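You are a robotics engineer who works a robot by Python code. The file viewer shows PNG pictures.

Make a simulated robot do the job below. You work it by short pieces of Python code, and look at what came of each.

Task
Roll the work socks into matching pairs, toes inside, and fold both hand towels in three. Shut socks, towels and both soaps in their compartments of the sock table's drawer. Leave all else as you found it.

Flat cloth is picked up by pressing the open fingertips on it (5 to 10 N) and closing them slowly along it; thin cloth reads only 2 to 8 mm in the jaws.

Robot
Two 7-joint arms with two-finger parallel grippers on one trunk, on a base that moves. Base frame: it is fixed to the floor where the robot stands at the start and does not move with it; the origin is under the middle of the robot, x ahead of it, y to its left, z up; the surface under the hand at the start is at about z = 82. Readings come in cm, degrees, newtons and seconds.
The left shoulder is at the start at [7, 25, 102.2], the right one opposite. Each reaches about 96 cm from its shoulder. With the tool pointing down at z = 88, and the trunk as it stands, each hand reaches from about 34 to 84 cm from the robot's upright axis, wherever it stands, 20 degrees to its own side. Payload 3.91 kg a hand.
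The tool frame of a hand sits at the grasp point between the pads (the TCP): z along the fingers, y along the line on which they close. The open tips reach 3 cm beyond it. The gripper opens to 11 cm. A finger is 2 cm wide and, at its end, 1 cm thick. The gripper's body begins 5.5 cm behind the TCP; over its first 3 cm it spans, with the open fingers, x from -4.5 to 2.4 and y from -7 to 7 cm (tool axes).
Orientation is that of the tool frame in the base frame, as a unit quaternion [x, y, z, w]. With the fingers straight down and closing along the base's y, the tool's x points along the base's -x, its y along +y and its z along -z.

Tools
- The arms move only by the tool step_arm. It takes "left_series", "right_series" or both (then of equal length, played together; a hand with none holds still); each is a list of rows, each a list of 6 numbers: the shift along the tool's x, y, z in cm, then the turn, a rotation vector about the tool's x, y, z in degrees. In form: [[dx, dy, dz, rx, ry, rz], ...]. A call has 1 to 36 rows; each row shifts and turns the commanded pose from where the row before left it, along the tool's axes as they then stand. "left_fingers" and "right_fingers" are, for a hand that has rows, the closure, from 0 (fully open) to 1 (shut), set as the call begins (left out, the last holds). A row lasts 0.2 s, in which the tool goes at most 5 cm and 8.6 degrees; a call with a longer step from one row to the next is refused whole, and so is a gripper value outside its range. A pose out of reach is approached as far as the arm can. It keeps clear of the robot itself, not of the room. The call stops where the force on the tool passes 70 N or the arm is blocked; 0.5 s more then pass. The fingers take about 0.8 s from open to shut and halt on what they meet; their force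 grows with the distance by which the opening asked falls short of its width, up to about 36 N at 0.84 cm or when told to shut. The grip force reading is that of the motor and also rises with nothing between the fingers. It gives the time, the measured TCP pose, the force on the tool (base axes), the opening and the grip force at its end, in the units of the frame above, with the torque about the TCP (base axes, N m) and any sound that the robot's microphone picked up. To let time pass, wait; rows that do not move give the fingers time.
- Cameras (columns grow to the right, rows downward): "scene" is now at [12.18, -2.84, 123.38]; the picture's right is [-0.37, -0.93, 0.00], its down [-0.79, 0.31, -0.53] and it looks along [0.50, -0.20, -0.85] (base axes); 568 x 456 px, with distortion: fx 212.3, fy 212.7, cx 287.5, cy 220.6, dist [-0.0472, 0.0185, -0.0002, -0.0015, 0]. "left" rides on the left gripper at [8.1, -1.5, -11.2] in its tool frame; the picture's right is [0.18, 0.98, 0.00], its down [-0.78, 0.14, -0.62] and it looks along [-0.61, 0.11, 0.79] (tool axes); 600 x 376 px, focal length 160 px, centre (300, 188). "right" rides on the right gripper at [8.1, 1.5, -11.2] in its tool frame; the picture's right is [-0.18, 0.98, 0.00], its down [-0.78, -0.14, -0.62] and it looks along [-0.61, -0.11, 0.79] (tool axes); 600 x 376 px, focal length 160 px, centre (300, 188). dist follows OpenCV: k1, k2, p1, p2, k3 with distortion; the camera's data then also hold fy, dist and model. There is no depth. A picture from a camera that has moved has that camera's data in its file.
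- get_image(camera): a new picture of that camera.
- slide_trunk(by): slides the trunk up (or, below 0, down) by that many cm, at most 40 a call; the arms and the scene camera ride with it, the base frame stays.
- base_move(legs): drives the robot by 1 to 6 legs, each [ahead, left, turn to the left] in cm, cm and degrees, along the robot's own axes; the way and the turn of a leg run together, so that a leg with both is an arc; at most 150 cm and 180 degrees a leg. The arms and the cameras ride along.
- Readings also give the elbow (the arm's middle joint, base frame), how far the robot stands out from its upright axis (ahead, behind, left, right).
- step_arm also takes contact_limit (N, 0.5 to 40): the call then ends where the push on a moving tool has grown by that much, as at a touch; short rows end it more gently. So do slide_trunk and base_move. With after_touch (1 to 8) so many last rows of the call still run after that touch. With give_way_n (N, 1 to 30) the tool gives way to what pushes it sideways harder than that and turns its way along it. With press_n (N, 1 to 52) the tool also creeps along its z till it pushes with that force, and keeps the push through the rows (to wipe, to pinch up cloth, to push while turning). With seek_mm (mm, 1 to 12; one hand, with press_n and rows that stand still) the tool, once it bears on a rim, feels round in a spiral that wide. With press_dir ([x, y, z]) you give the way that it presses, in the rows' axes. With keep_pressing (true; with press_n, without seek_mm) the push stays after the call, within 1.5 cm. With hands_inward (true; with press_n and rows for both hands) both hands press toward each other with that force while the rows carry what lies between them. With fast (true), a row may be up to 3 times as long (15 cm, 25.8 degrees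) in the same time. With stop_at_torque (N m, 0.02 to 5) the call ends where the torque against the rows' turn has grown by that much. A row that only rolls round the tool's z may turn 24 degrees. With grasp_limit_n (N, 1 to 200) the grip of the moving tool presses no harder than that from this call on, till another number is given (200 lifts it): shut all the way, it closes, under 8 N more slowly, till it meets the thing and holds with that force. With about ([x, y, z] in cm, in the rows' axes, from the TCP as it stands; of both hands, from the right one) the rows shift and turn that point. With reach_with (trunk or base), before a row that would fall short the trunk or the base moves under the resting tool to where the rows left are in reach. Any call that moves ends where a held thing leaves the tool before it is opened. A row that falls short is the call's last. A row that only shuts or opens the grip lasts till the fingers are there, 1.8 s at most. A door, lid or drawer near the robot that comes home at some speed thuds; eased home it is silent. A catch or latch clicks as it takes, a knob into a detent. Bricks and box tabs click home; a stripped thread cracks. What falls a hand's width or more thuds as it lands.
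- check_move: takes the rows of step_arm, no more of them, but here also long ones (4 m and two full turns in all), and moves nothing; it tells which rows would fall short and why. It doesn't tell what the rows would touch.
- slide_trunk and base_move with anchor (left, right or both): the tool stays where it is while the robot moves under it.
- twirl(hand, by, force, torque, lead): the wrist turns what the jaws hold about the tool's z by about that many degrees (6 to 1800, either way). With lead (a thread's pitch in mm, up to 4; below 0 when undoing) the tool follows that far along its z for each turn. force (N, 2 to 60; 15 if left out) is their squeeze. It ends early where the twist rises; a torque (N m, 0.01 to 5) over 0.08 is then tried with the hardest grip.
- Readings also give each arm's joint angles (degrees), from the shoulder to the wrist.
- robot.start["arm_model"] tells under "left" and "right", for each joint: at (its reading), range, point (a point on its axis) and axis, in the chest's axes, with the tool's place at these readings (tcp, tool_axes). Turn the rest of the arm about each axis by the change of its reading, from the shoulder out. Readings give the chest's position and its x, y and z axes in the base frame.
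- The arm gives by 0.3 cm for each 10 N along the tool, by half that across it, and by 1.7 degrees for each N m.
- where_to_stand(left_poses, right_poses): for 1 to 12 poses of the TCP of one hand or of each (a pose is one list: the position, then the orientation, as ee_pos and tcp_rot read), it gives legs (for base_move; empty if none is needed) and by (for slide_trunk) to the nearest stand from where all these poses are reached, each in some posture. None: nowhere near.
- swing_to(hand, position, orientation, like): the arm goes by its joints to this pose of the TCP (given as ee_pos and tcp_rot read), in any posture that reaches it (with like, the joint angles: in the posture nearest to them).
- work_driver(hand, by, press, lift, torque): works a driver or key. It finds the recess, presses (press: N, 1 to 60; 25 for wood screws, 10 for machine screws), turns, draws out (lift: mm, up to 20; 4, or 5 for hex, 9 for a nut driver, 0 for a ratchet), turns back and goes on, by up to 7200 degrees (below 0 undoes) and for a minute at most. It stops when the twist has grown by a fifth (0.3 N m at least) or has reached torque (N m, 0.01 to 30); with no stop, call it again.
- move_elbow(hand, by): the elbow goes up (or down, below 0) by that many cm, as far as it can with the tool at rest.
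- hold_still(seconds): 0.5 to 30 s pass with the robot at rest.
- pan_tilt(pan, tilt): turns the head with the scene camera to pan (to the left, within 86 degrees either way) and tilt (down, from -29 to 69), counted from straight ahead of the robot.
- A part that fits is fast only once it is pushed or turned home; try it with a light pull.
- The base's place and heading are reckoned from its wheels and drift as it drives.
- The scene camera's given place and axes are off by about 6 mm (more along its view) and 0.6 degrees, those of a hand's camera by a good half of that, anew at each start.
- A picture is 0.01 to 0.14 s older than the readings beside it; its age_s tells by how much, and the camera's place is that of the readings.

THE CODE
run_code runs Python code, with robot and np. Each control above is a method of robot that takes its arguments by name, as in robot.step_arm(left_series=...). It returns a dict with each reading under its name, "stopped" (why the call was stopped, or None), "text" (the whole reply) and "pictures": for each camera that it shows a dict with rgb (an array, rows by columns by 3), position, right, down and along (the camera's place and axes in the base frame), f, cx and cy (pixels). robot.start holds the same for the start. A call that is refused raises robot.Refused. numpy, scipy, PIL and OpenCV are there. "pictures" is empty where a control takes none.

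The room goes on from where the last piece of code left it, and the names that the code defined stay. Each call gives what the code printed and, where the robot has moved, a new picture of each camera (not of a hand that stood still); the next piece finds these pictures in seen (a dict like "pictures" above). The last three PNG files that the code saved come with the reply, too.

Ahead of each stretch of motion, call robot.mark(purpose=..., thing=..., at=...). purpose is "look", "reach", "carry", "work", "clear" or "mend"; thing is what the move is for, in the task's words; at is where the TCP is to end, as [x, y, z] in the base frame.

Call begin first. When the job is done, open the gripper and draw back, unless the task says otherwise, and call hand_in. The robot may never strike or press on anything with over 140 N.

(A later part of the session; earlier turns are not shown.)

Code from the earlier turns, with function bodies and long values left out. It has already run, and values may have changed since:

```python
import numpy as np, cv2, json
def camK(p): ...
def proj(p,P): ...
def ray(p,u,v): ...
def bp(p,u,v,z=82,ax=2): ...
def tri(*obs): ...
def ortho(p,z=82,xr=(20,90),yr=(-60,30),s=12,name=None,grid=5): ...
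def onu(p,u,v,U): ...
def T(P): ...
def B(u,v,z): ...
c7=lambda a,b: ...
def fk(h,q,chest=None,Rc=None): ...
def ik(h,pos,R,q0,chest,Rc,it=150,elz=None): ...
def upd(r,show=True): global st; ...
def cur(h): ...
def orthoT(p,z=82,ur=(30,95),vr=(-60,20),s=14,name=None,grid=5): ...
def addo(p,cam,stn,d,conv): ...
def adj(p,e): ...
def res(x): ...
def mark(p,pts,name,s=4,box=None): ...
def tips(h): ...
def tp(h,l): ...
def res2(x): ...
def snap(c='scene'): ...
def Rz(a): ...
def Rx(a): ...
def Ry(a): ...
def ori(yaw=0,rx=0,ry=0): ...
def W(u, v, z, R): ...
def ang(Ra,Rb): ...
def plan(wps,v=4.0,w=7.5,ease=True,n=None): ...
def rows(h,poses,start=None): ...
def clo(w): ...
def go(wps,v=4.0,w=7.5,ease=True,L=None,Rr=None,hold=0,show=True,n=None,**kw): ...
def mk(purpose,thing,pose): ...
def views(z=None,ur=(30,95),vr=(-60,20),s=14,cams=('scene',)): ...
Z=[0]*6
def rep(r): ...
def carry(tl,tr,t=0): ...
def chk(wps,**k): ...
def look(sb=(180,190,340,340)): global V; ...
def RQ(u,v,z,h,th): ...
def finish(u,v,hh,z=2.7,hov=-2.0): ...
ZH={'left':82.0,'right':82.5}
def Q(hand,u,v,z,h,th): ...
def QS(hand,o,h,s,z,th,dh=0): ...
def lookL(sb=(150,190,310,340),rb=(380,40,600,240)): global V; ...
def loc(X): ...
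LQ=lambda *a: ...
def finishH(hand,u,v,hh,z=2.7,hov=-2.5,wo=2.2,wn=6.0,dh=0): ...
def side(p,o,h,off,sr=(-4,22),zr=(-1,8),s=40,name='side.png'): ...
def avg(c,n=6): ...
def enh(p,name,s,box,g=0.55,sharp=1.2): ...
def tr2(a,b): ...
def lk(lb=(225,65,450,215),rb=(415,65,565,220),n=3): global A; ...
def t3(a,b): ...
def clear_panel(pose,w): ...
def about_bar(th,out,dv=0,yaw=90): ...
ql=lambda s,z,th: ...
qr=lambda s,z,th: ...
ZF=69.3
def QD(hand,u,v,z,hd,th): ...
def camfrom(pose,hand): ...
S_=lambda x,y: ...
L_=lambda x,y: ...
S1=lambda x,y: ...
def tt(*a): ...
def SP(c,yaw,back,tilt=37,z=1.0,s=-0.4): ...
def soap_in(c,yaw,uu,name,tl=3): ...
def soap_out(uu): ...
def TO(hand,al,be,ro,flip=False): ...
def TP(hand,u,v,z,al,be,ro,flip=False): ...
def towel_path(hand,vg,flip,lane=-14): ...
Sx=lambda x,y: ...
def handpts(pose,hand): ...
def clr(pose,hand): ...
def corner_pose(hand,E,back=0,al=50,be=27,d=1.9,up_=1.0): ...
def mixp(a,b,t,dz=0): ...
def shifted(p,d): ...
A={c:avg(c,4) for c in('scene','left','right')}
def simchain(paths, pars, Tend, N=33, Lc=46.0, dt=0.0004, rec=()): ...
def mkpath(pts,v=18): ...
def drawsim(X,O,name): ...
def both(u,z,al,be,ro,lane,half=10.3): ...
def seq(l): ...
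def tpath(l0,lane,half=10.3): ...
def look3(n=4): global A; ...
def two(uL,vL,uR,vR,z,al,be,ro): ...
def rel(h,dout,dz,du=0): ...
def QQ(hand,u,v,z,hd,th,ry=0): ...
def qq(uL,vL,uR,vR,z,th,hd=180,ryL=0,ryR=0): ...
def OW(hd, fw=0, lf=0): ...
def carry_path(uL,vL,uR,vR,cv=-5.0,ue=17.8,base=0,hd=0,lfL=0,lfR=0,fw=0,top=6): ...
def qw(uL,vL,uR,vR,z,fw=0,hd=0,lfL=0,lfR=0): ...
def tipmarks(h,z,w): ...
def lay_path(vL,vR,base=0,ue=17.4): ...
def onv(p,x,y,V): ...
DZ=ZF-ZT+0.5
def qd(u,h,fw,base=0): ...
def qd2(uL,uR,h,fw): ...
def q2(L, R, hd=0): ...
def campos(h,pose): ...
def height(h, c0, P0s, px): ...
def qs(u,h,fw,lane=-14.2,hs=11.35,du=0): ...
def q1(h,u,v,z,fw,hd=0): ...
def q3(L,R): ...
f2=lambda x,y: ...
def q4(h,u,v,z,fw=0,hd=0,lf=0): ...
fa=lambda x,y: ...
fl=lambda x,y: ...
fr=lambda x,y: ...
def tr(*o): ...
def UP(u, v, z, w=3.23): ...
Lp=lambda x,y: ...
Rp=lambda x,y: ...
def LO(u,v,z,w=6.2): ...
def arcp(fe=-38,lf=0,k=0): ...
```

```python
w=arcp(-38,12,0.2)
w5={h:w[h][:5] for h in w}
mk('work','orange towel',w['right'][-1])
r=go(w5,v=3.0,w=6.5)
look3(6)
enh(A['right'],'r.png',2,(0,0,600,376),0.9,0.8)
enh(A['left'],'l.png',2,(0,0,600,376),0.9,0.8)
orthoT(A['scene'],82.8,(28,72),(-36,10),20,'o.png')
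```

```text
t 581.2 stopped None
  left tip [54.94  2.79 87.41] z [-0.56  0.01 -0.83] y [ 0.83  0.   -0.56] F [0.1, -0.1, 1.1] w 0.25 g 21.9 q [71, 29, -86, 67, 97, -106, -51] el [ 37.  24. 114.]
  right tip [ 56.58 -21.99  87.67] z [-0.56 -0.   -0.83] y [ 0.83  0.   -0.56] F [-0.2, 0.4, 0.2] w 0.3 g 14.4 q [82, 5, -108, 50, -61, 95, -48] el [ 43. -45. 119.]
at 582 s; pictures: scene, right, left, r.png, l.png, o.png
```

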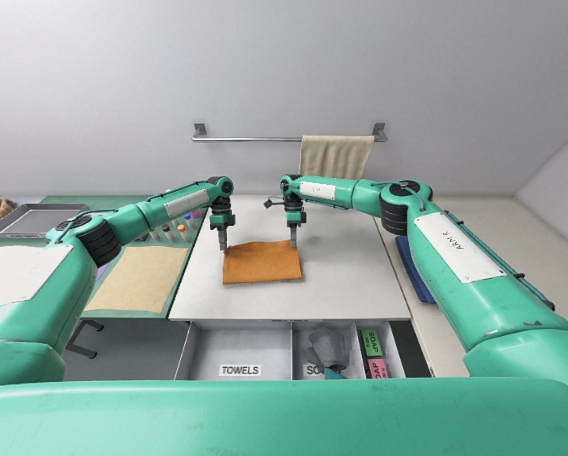

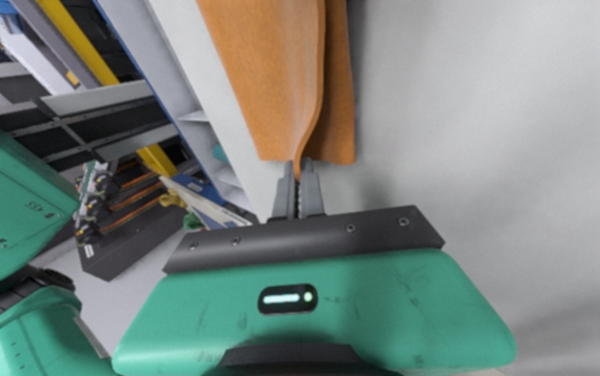

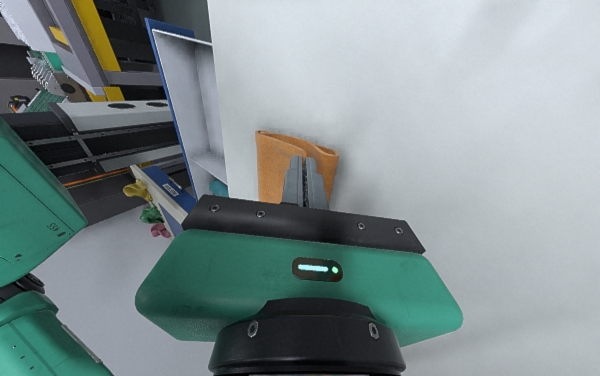

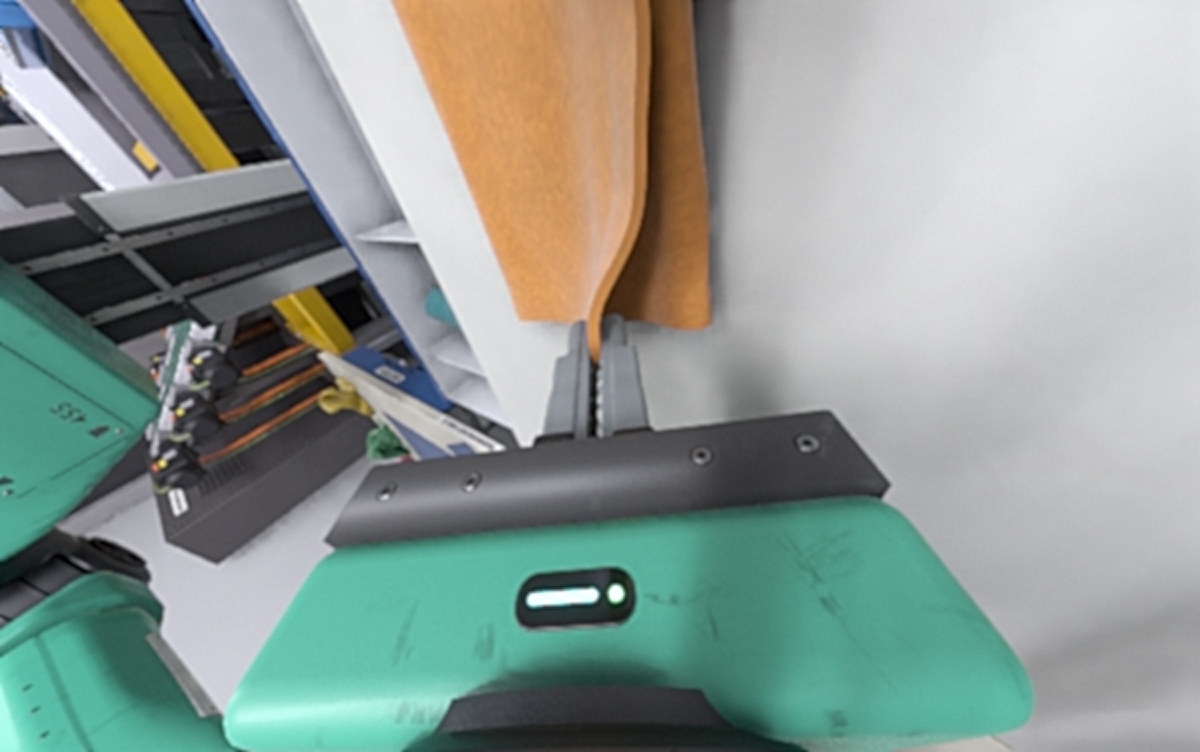

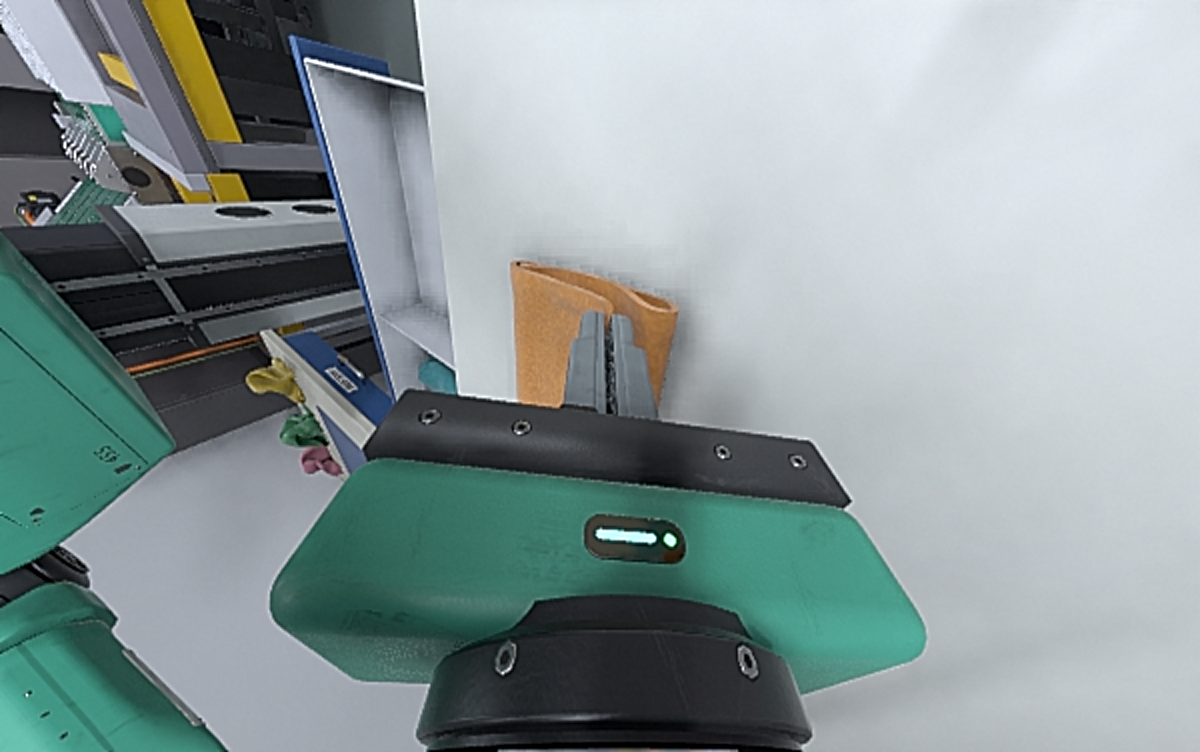

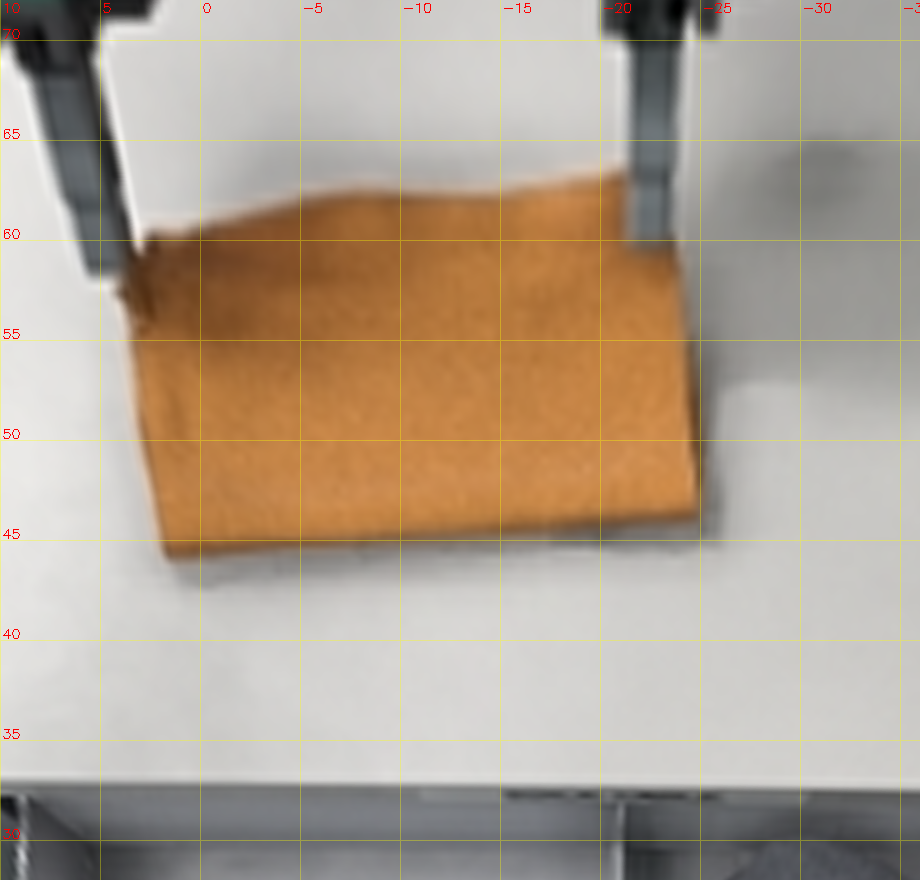

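```python
for z in (82.3,82.8):
    print(z,'R far',T(bp(A['right'],355,164,z)).round(1),T(bp(A['right'],348,2,z)).round(1),'R near',T(bp(A['right'],260,159,z)).round(1),'L far',T(bp(A['left'],339,154,z)).round(1),'L near',T(bp(A['left'],255.5,131,z)).round(1))
enh(A['left'],'l.png',9,(245,115,355,205),0.7,0.8)
```

```text
82.3 R far [ 60.2 -23.9  82.3] [ 59.3 -11.3  82.3] R near [ 43.6 -25.7  82.3] L far [57.1  3.3 82.3] L near [43.4  1.4 82.3]
82.8 R far [ 60.3 -23.6  82.8] [ 59.5 -11.4  82.8] R near [ 44.2 -25.4  82.8] L far [57.3  3.5 82.8] L near [44.   1.6 82.8]
at 582 s; pictures: l.png
```

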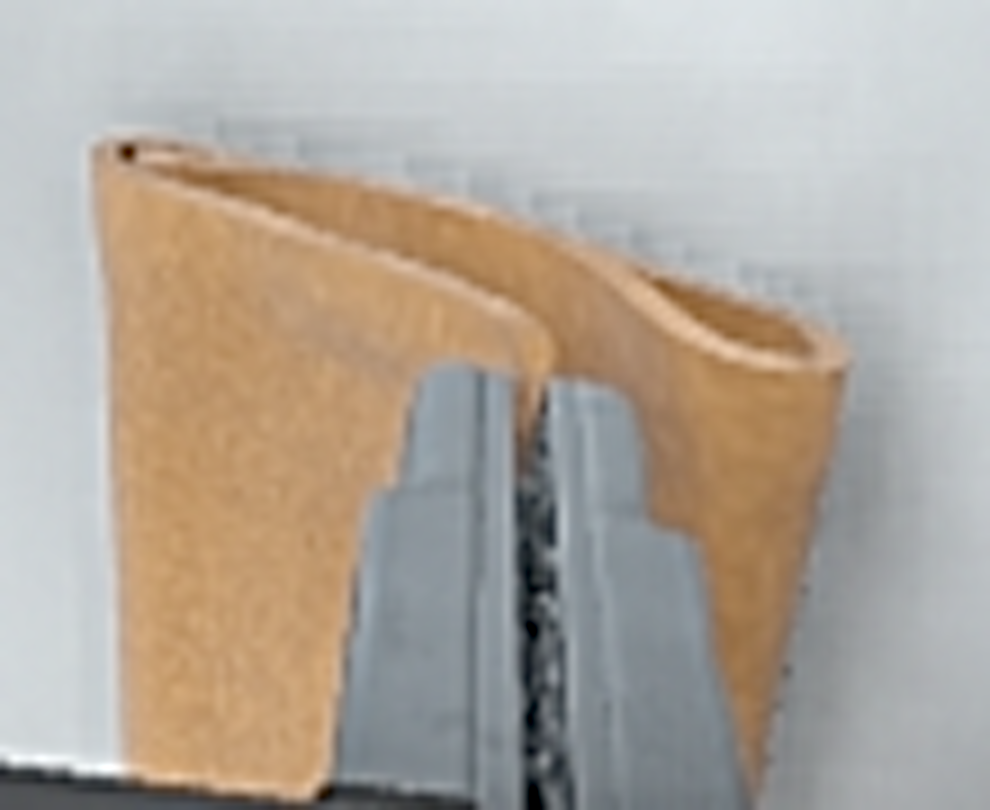

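```python
w={'left':[q4('left',55.9,2.8,3.1,-40)],'right':[q4('right',57.8,-22.1,2.9,-39)]}
c=chk(w); print(c['text'][:100])
r=go(w,v=1.5,show=False)
w={'left':[q4('left',55.9,2.9,3.2,-40),q4('left',56.6,4.5,4.6,-36),q4('left',56.5,5,9,-22)],'right':[q4('right',57.8,-22.1,3.0,-39),q4('right',59.3,-23.8,4.7,-34),q4('right',59,-24.5,9,-20)]}
c=chk(w); print(c['text'][:100])
mk('clear','orange towel',w['right'][-1])
r=upd(robot.step_arm(left_series=[Z],right_series=[Z],left_fingers=clo(1.8),right_fingers=clo(1.8)),False)
r=go(w,v=2.2)
look3(6)
enh(A['right'],'r.png',2,(0,0,600,376),0.9,0.8)
enh(A['left'],'l.png',8,(225,115,355,215),0.8,0.8)
orthoT(A['scene'],83.0,(28,72),(-36,10),20,'o.png')
```

```text
1 rows: every row is in reach
every row is in reach
3 rows: every row is in reach
every row is in reach
t 586.0 stopped None
  left tip [56.55  4.97 91.03] z [-0.37  0.   -0.93] y [ 0.93  0.   -0.37] F [0.1, 0.1, 0.4] w 1.84 g 0.1 q [74, 36, -84, 78, 93, -100, -48] el [ 35.  28. 116.]
  right tip [ 58.92 -24.51  91.53] z [-0.34 -0.01 -0.94] y [ 0.94 -0.   -0.34] F [0.2, 0.2, 0.2] w 1.81 g 0.1 q [90, 12, -110, 65, -66, 84, -42] el [ 42. -51. 124.]
at 586 s; pictures: scene, right, left, r.png, l.png, o.png
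```

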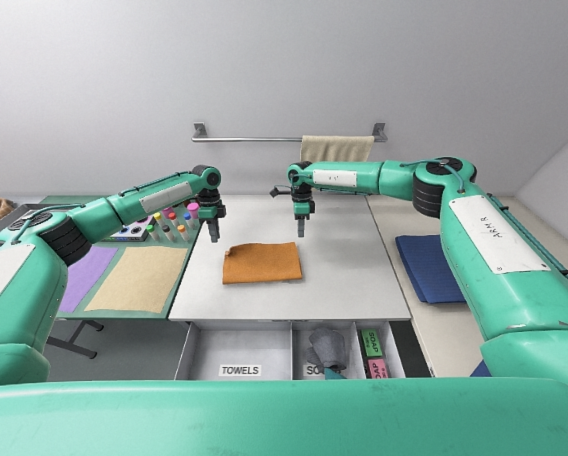

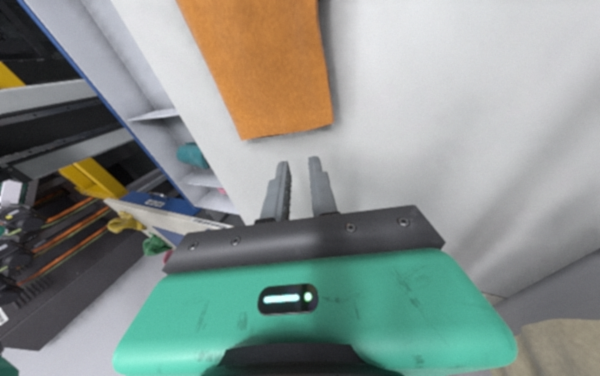

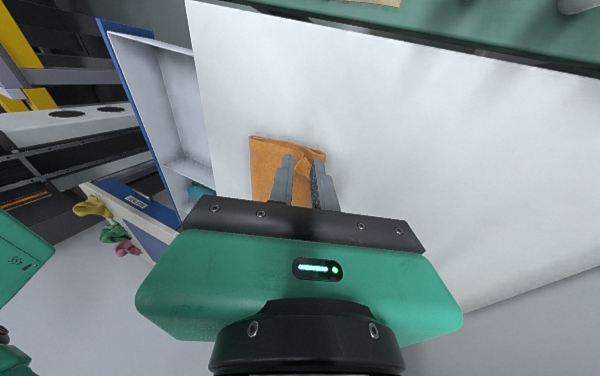

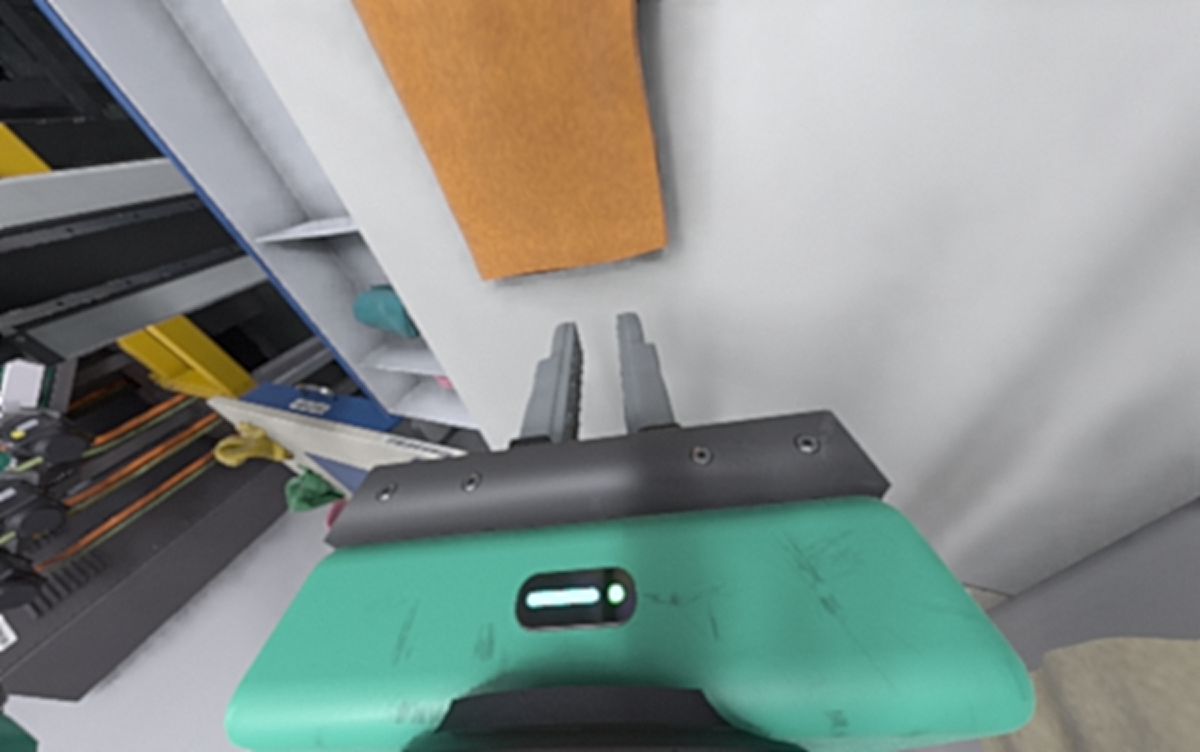

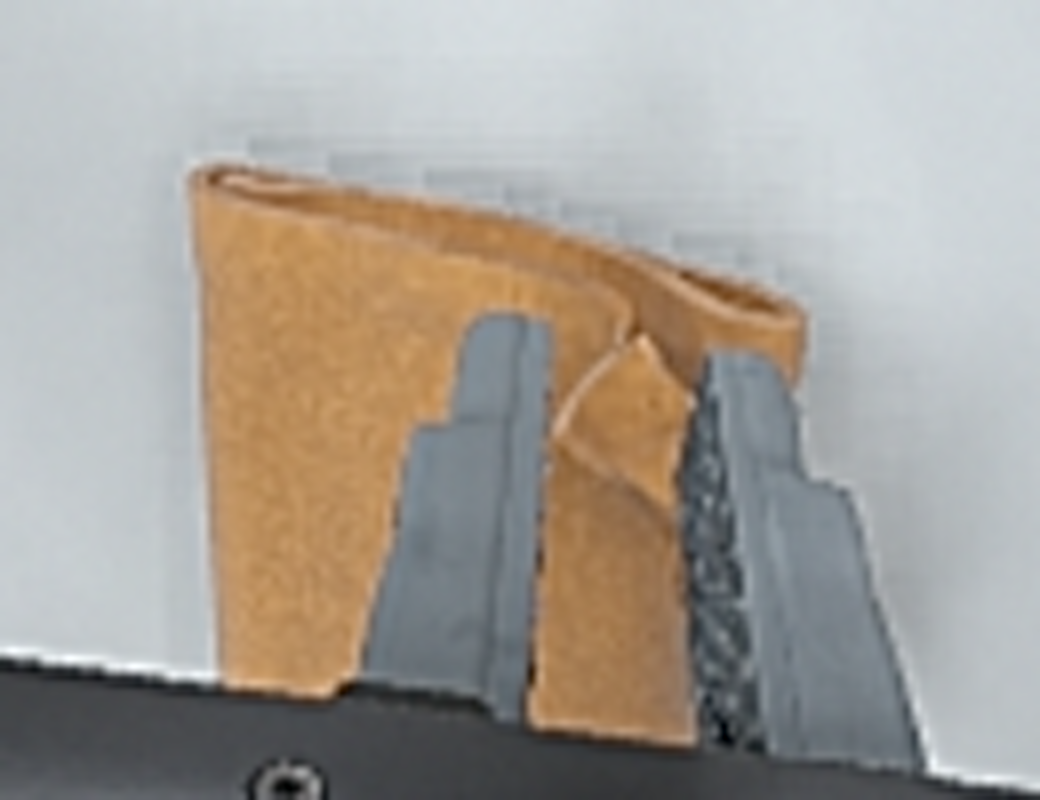

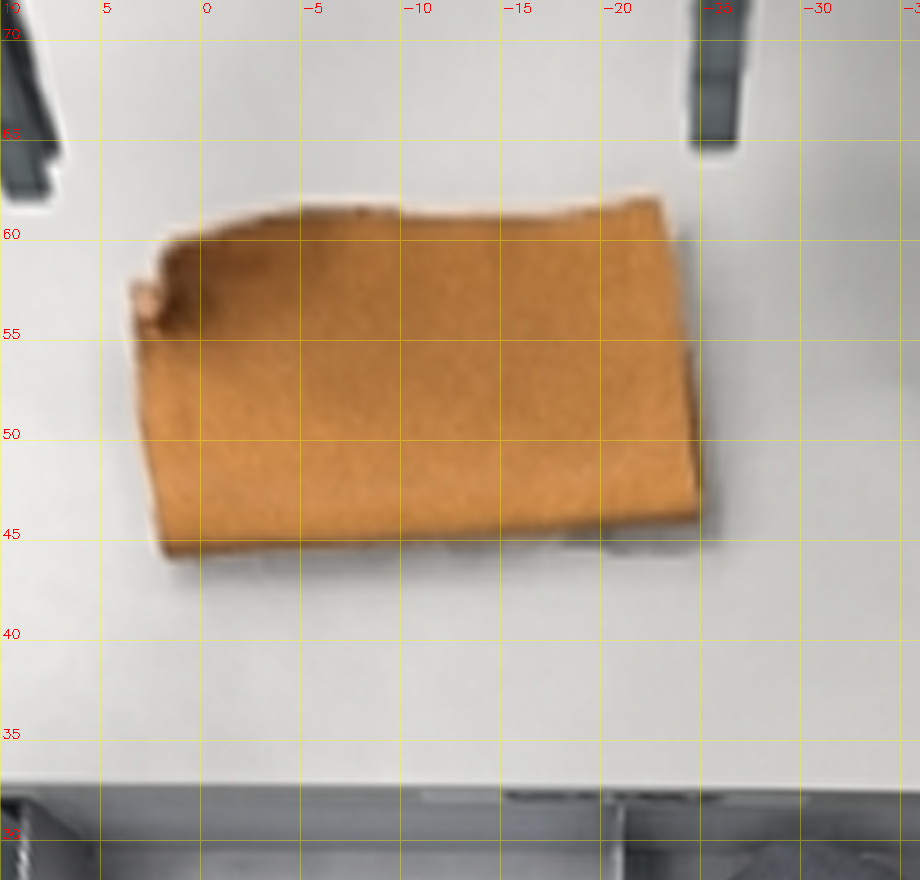

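```python
print('DZ',DZ,'ZF',ZF)
def showp(w):
    for h in w:
        for p,R in w[h]:
            t=T(p+3*R[:,2]); z=T(R[:,2]*100)-T(np.zeros(3))
            print(h,t.round(1),'h',round(t[2]-ZH[h],1),'fw',round(np.degrees(np.arctan2(z[0],-z[2]))),'lf',round(np.degrees(np.arcsin(z[1]/100))))
showp(carry_path(57,-1.5,59,-20.5)); print(); showp(lay_path(4.3,-14.45))
enh(A['scene'],'s.png',9,(205,225,320,300),0.8,1.0)
print('Lfar',T(bp(A['left'],225+805/8,115+318/8,82.8)).round(1),'Rfar',T(bp(A['right'],333,124,83.3)).round(1),T(bp(A['right'],319,5,83.3)).round(1),'Rnear',T(bp(A['right'],241.5,140,82.8)).round(1))
```

```text
DZ -11.950000000000003 ZF 69.3
Traceback (most recent call last):
  File "code253", line 7, in <module>
    showp(carry_path(57,-1.5,59,-20.5)); print(); showp(lay_path(4.3,-14.45))
    ~~~~~^^^^^^^^^^^^^^^^^^^^^^^^^^^^^^
  File "code253", line 4, in showp
    for p,R in w[h]:
               ~^^^
TypeError: list indices must be integers or slices, not dict
at 586 s; pictures: none, as the robot has not moved
```

```python
def showp(w):
    if isinstance(w,list): w=seq(w)
    for h in w:
        for p,R in w[h]:
            t=T(p+3*R[:,2]); z=T(R[:,2]*100)-T(np.zeros(3))
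            print(h,t.round(1),'h',round(t[2]-ZH[h],1),'fw',round(np.degrees(np.arctan2(z[0],-z[2]))),'lf',round(np.degrees(np.arcsin(z[1]/100))))
showp(carry_path(57,-1.5,59,-20.5)); print(); showp(lay_path(4.3,-14.45))
enh(A['scene'],'s.png',9,(205,225,320,300),0.8,1.0)
print('Lfar',T(bp(A['left'],225+805/8,115+318/8,82.8)).round(1),'Rfar',T(bp(A['right'],333,124,83.3)).round(1),T(bp(A['right'],319,5,83.3)).round(1),'Rnear',T(bp(A['right'],241.5,140,82.8)).round(1))
```

```text
left [56.3 -1.  86.5] h 4.5 fw 3 lf 0
left [39.   2.5 88. ] h 6.0 fw 0 lf 0
left [31.   4.5 86.5] h 4.5 fw 0 lf 0
left [24.5  4.5 83.5] h 1.5 fw 0 lf 0
left [22.5  4.5 79. ] h -3.0 fw 0 lf 0
left [19.8  4.5 74.6] h -7.5 fw 0 lf 0
left [17.8  4.5 71.2] h -10.8 fw 3 lf 0
right [ 58.3 -20.   87. ] h 4.5 fw 3 lf 0
right [ 39.  -16.5  88.5] h 6.0 fw 0 lf 0
right [ 31.  -14.5  87. ] h 4.5 fw 0 lf 0
right [ 24.5 -14.5  84. ] h 1.5 fw 0 lf 0
right [ 22.5 -14.5  79.6] h -3.0 fw 0 lf 0
right [ 19.8 -14.5  75. ] h -7.5 fw 0 lf 0
right [ 17.8 -14.5  71.8] h -10.8 fw 3 lf 0

left [24.7  4.3 80. ] h -2.0 fw 0 lf 0
left [22.6  4.3 77.6] h -4.4 fw 0 lf 0
left [19.5  4.3 74.2] h -7.8 fw 2 lf 0
left [17.4  4.3 71.4] h -10.7 fw 3 lf 0
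right [ 24.7 -14.4  80.4] h -2.0 fw 0 lf 0
right [ 22.6 -14.4  78.1] h -4.4 fw 0 lf 0
right [ 19.5 -14.4  74.8] h -7.8 fw 2 lf 0
right [ 17.4 -14.4  71.8] h -10.7 fw 3 lf 0
Lfar [57.7  3.2 82.8] Rfar [ 60.6 -23.2  83.3] [ 59.9 -12.9  83.3] Rnear [ 44.8 -24.9  82.8]
at 586 s; pictures: s.png
```

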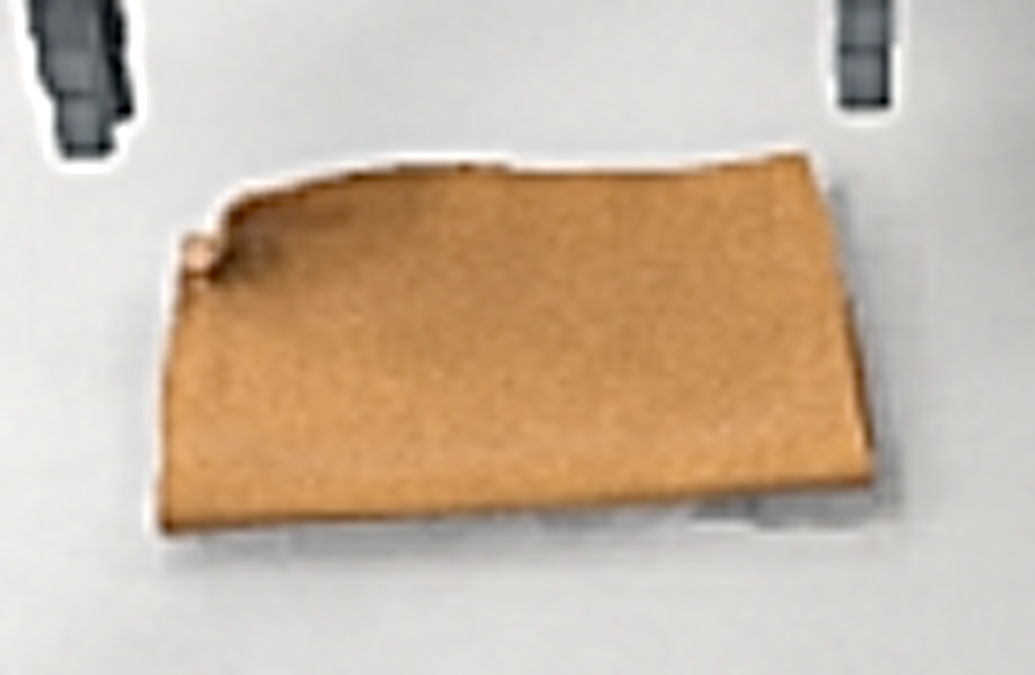

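```python
def pp(u,h,fw,cv,hd=0,hs=9.3,lfL=0,lfR=0):
    a=np.radians(hd)
    return {'left':q4('left',u-hs*np.sin(a),cv+hs*np.cos(a),h,fw,hd,lfL),'right':q4('right',u+hs*np.sin(a),cv-hs*np.cos(a),h,fw,hd,lfR)}
print((OW(6)[:,1]),T(OW(6)[:,1]*100)-T(np.zeros(3)))
g0=pp(56.5,0.9,0,-10.4,6)
def cpath(fe=20,ue=18.8):
    return [pp(55.8,5,-3,-10.3,6),pp(52.5,10.3,-3,-9,4),pp(47.5,13,0,-7,2),pp(41.5,9.6,0,-5.3),pp(35,5.6,0,-5.1),pp(29,2.3,3,-5.1),pp(25,-1,5,-5.1),pp(23,-4.5,8,-5.1),pp(20.7,-7.6,14,-5.1),pp(ue,DZ+2.4,fe,-5.1)]
c=chk(seq([g0]+cpath())); print(c['text'][:900])
c=chk(seq([pp(45,8,0,-5.1),pp(29,2.3,3,-5.1),pp(23,-4.5,8,-5.1),pp(18.8,DZ+2.4,20,-5.1),pp(16,DZ+2.8,8,-5.1),pp(14.5,DZ+3.5,0,-5.1)])); print(c['text'][:900])
```

```text
[0.98129266 0.19252197 0.        ] [99.45218954 10.45284633  0.        ]
20 rows: every row is in reach
every row is in reach
18 rows: every row is in reach
every row is in reach
at 586 s; pictures: scene
```

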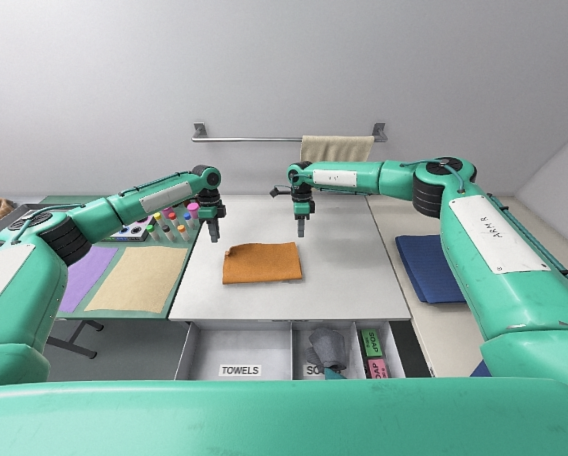

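```python
w=seq([pp(56.5,4.2,0,-10.4,6)])
mk('reach','orange towel',w['right'][-1])
r=go(w,v=3,L=4.8,Rr=4.8)
look3(6)
for h in ('left','right'):
    p,R=cur(h); t=p+3*R[:,2]
    pts=[]
    for sy in (-1,1):
        for sx in (-1,1):
            q=t+R[:,1]*sy*2.4+R[:,0]*sx*1.0; q[2]=83.2; pts.append(q)
    mark(A[h],pts,h[0]+'.png',5,(200,60,400,230))
```

```text
t 587.9 stopped None
  left tip [55.39 -1.24 86.27] z [-0. -0. -1.] y [ 0.99  0.1  -0.  ] F [-0.1, 0.6, 0.2] w 4.85 g 0.2 q [69, 38, -86, 95, 73, -83, -26] el [ 34.  29. 114.]
  right tip [ 57.54 -19.68  86.79] z [-0.  0. -1.] y [ 0.99  0.1  -0.  ] F [-0.2, 0.1, 0.2] w 4.81 g 0.1 q [90, 11, -116, 80, -85, 64, -28] el [ 43. -50. 125.]
at 588 s; pictures: scene, right, left, l.png, r.png
```

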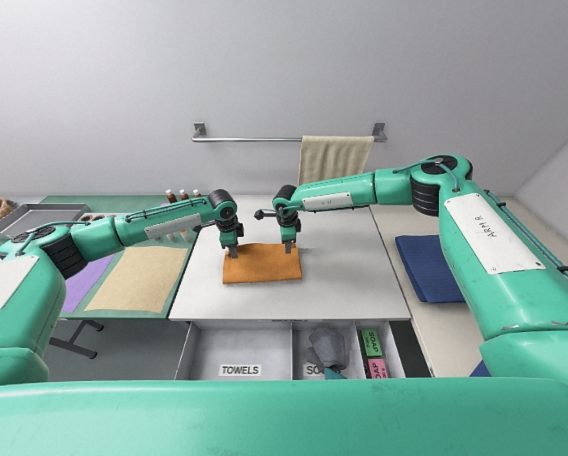

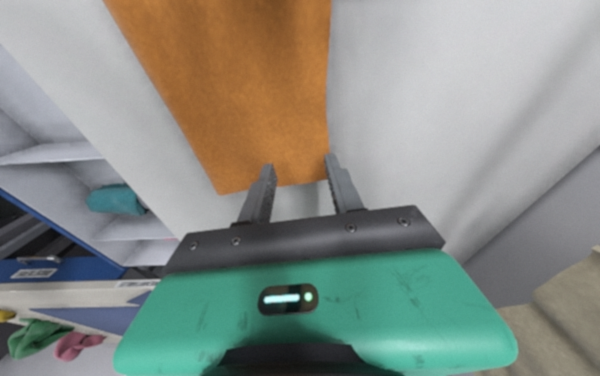

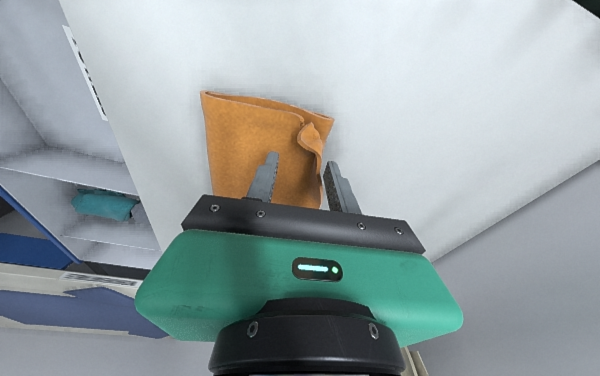

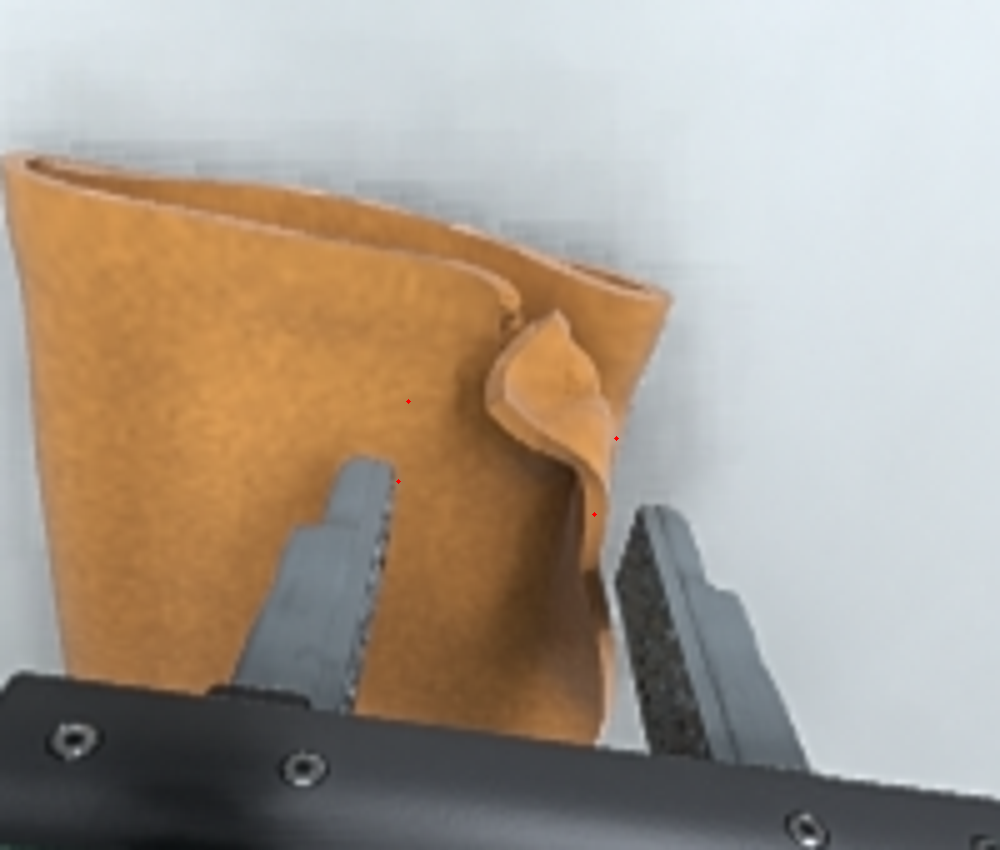

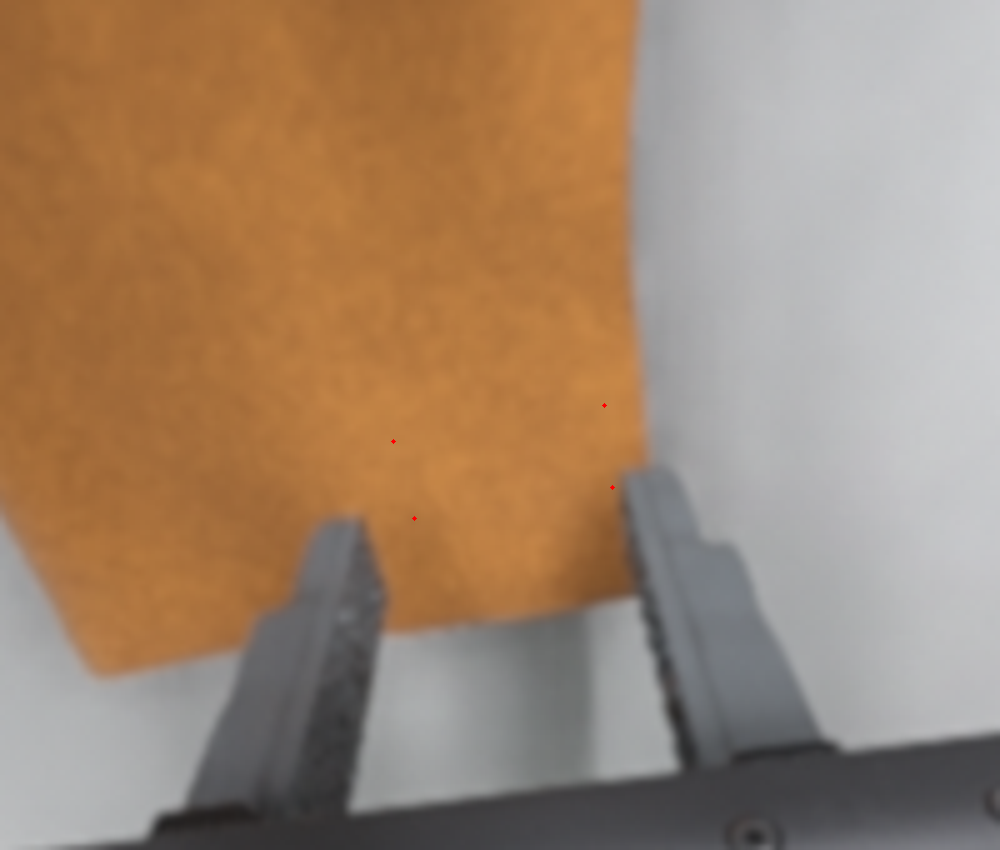

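```python
w={'left':[q4('left',55.45,-1.2,2.2,0,6),q4('left',54.8,-1.3,1.25,0,6)],'right':[q4('right',57.6,-19.65,2.3,0,6),q4('right',57.6,-19.65,1.25,0,6)]}
r=go(w,v=1.3,contact_limit=6)
r=upd(robot.step_arm(left_series=[Z]*4,right_series=[Z]*4,press_n=8))
look3(3)
enh(A['left'],'l0.png',5,(200,60,400,230),0.8,0.8)
mk('work','orange towel',cur('right'))
r=upd(robot.step_arm(left_series=[Z]*8,right_series=[Z]*8,press_n=8,left_fingers=1.0,right_fingers=1.0,grasp_limit_n=15))
look3(6)
enh(A['left'],'l.png',5,(200,60,400,230),0.8,0.8)
enh(A['right'],'r.png',5,(200,60,400,230),0.8,0.8)
```

```text
t 589.7 stopped None
  left tip [54.83 -1.28 83.25] z [-0. -0. -1.] y [ 0.99  0.1  -0.  ] F [-0.1, 0.2, 1.0] w 4.85 g 0.0 q [68, 37, -88, 94, 72, -80, -26] el [ 34.  29. 113.]
  right tip [ 57.61 -19.63  83.74] z [-0.  0. -1.] y [ 0.99  0.11 -0.  ] F [-0.1, 0.4, 1.3] w 4.81 g 0.0 q [88, 10, -116, 78, -86, 63, -29] el [ 43. -49. 123.]
t 590.8 stopped None
  left tip [54.81 -1.28 82.79] z [ 0.  0. -1.] y [0.99 0.1  0.  ] F [0.5, 1.3, 5.7] w 4.83 g 0.0 q [68, 37, -89, 94, 71, -79, -25] el [ 34.  28. 113.]
  right tip [ 57.61 -19.65  83.44] z [-0.  0. -1.] y [ 0.99  0.11 -0.  ] F [-0.5, 0.6, 5.1] w 4.81 g 0.1 q [87, 10, -116, 78, -86, 63, -29] el [ 43. -49. 122.]
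t 594.5 stopped None
  left tip [54.83 -1.35 82.77] z [ 0.  0. -1.] y [1.  0.1 0. ] F [-0.3, 0.5, 8.2] w 1.5 g 12.8 q [68, 37, -88, 94, 71, -79, -26] el [ 34.  28. 112.]
  right tip [ 57.55 -19.57  83.42] z [ 0. -0. -1.] y [0.99 0.11 0.  ] F [-0.8, -0.4, 8.3] w 1.48 g 12.9 q [87, 10, -117, 78, -87, 63, -29] el [ 43. -49. 122.]
at 595 s; pictures: scene, right, left, l0.png, l.png, r.png
```

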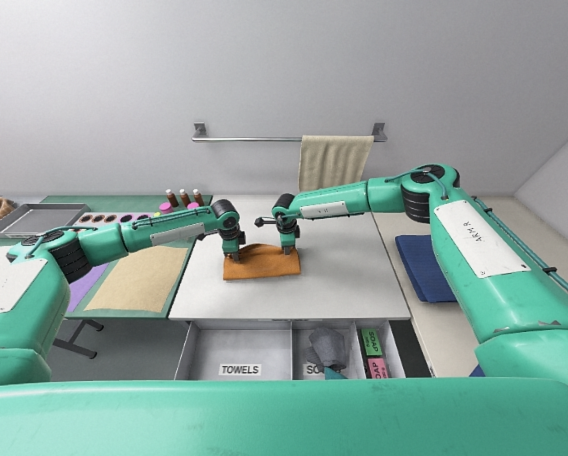

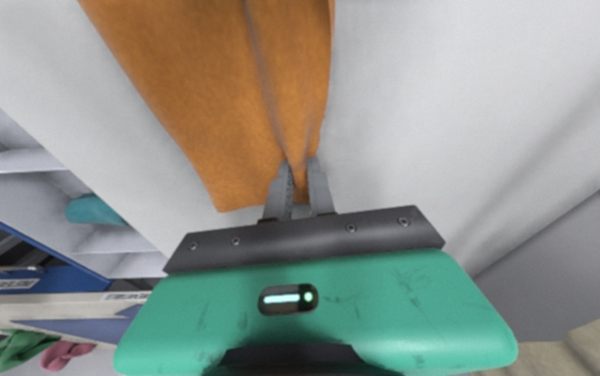

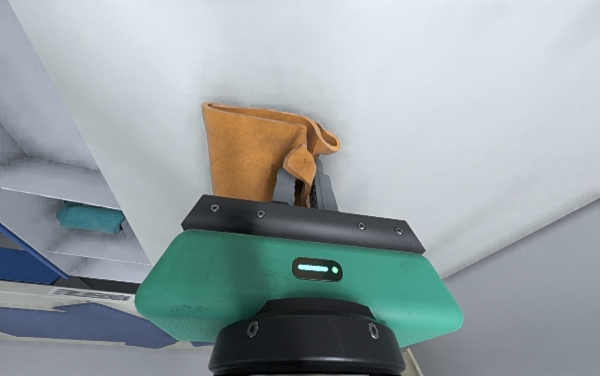

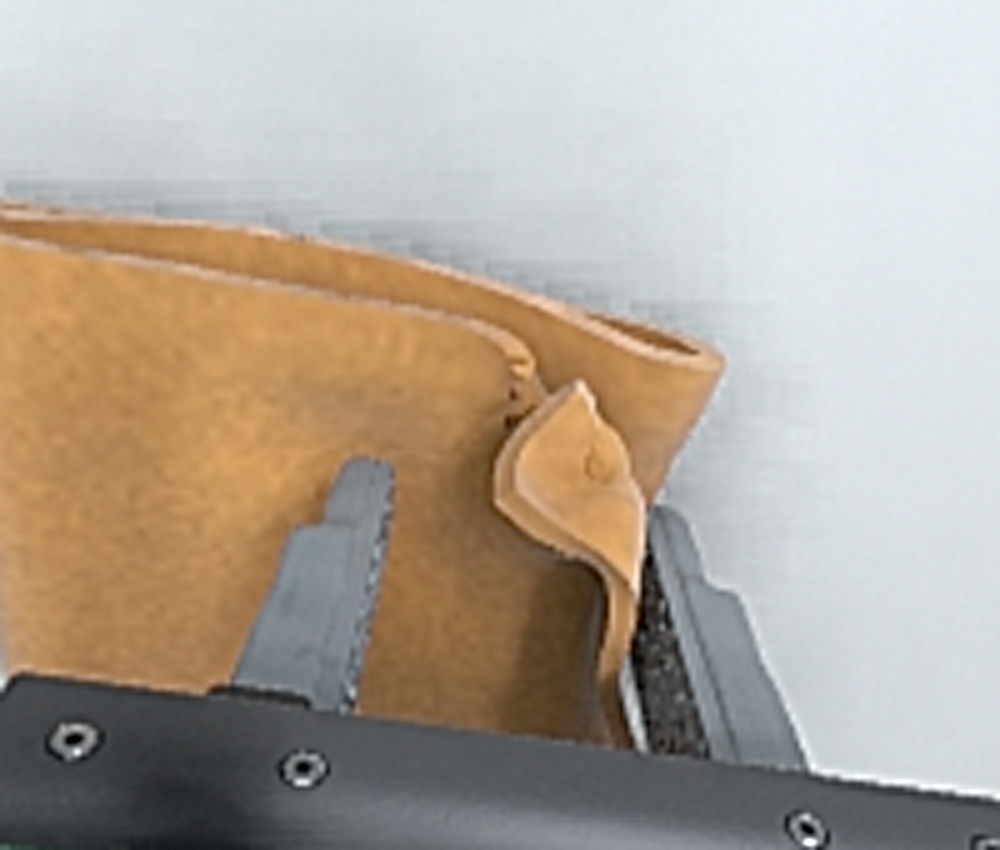

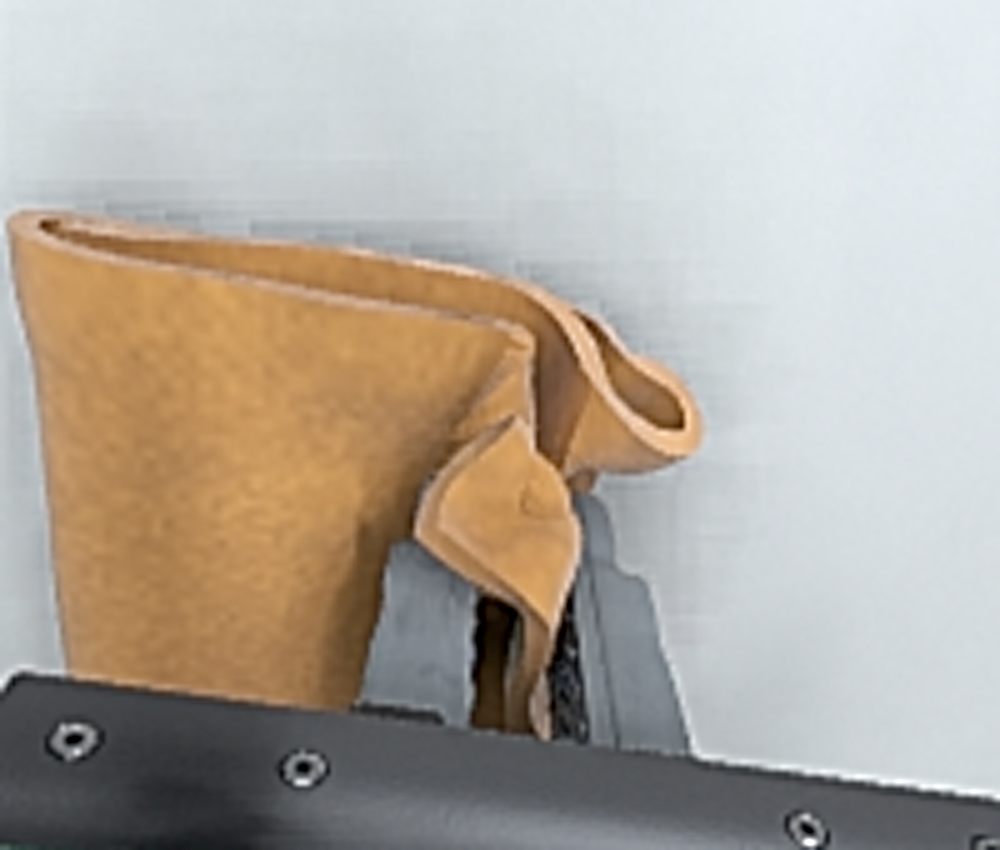

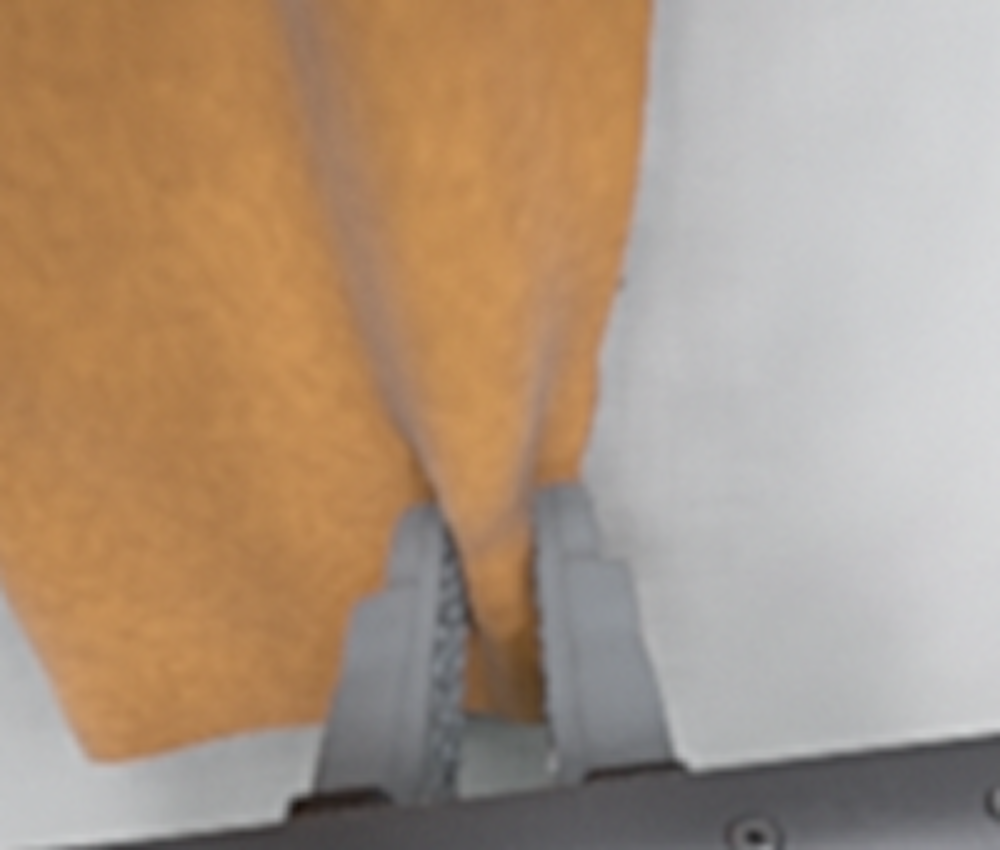

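```python
cp=cpath()
mk('carry','orange towel',cp[-1]['right'])
r=go(seq([pp(55.8,4.5,0,-10.4,7.5),pp(52.5,10.3,0,-9,4),pp(48,13.2,0,-7,1.5)]),v=3)
look3(6)
enh(A['left'],'l.png',4,(170,50,430,230),0.8,0.8)
enh(A['right'],'r.png',4,(170,30,430,230),0.8,0.8)
enh(A['scene'],'s.png',7,(190,200,330,320),0.8,0.8)
```

```text
t 596.4 stopped None
  left tip [47.75  2.34 94.89] z [ 0.  0. -1.] y [1.   0.03 0.  ] F [0.1, -0.8, -0.2] w 1.29 g 13.5 q [75, 49, -84, 114, 78, -89, -23] el [ 30.  35. 118.]
  right tip [ 48.33 -16.31  95.4 ] z [-0.  0. -1.] y [ 1.    0.02 -0.  ] F [-0.5, 1.3, 0.2] w 1.29 g 12.7 q [100, 12, -112, 99, -84, 68, -8] el [ 42. -51. 131.]
at 598 s; pictures: scene, right, left, l.png, r.png, s.png
```

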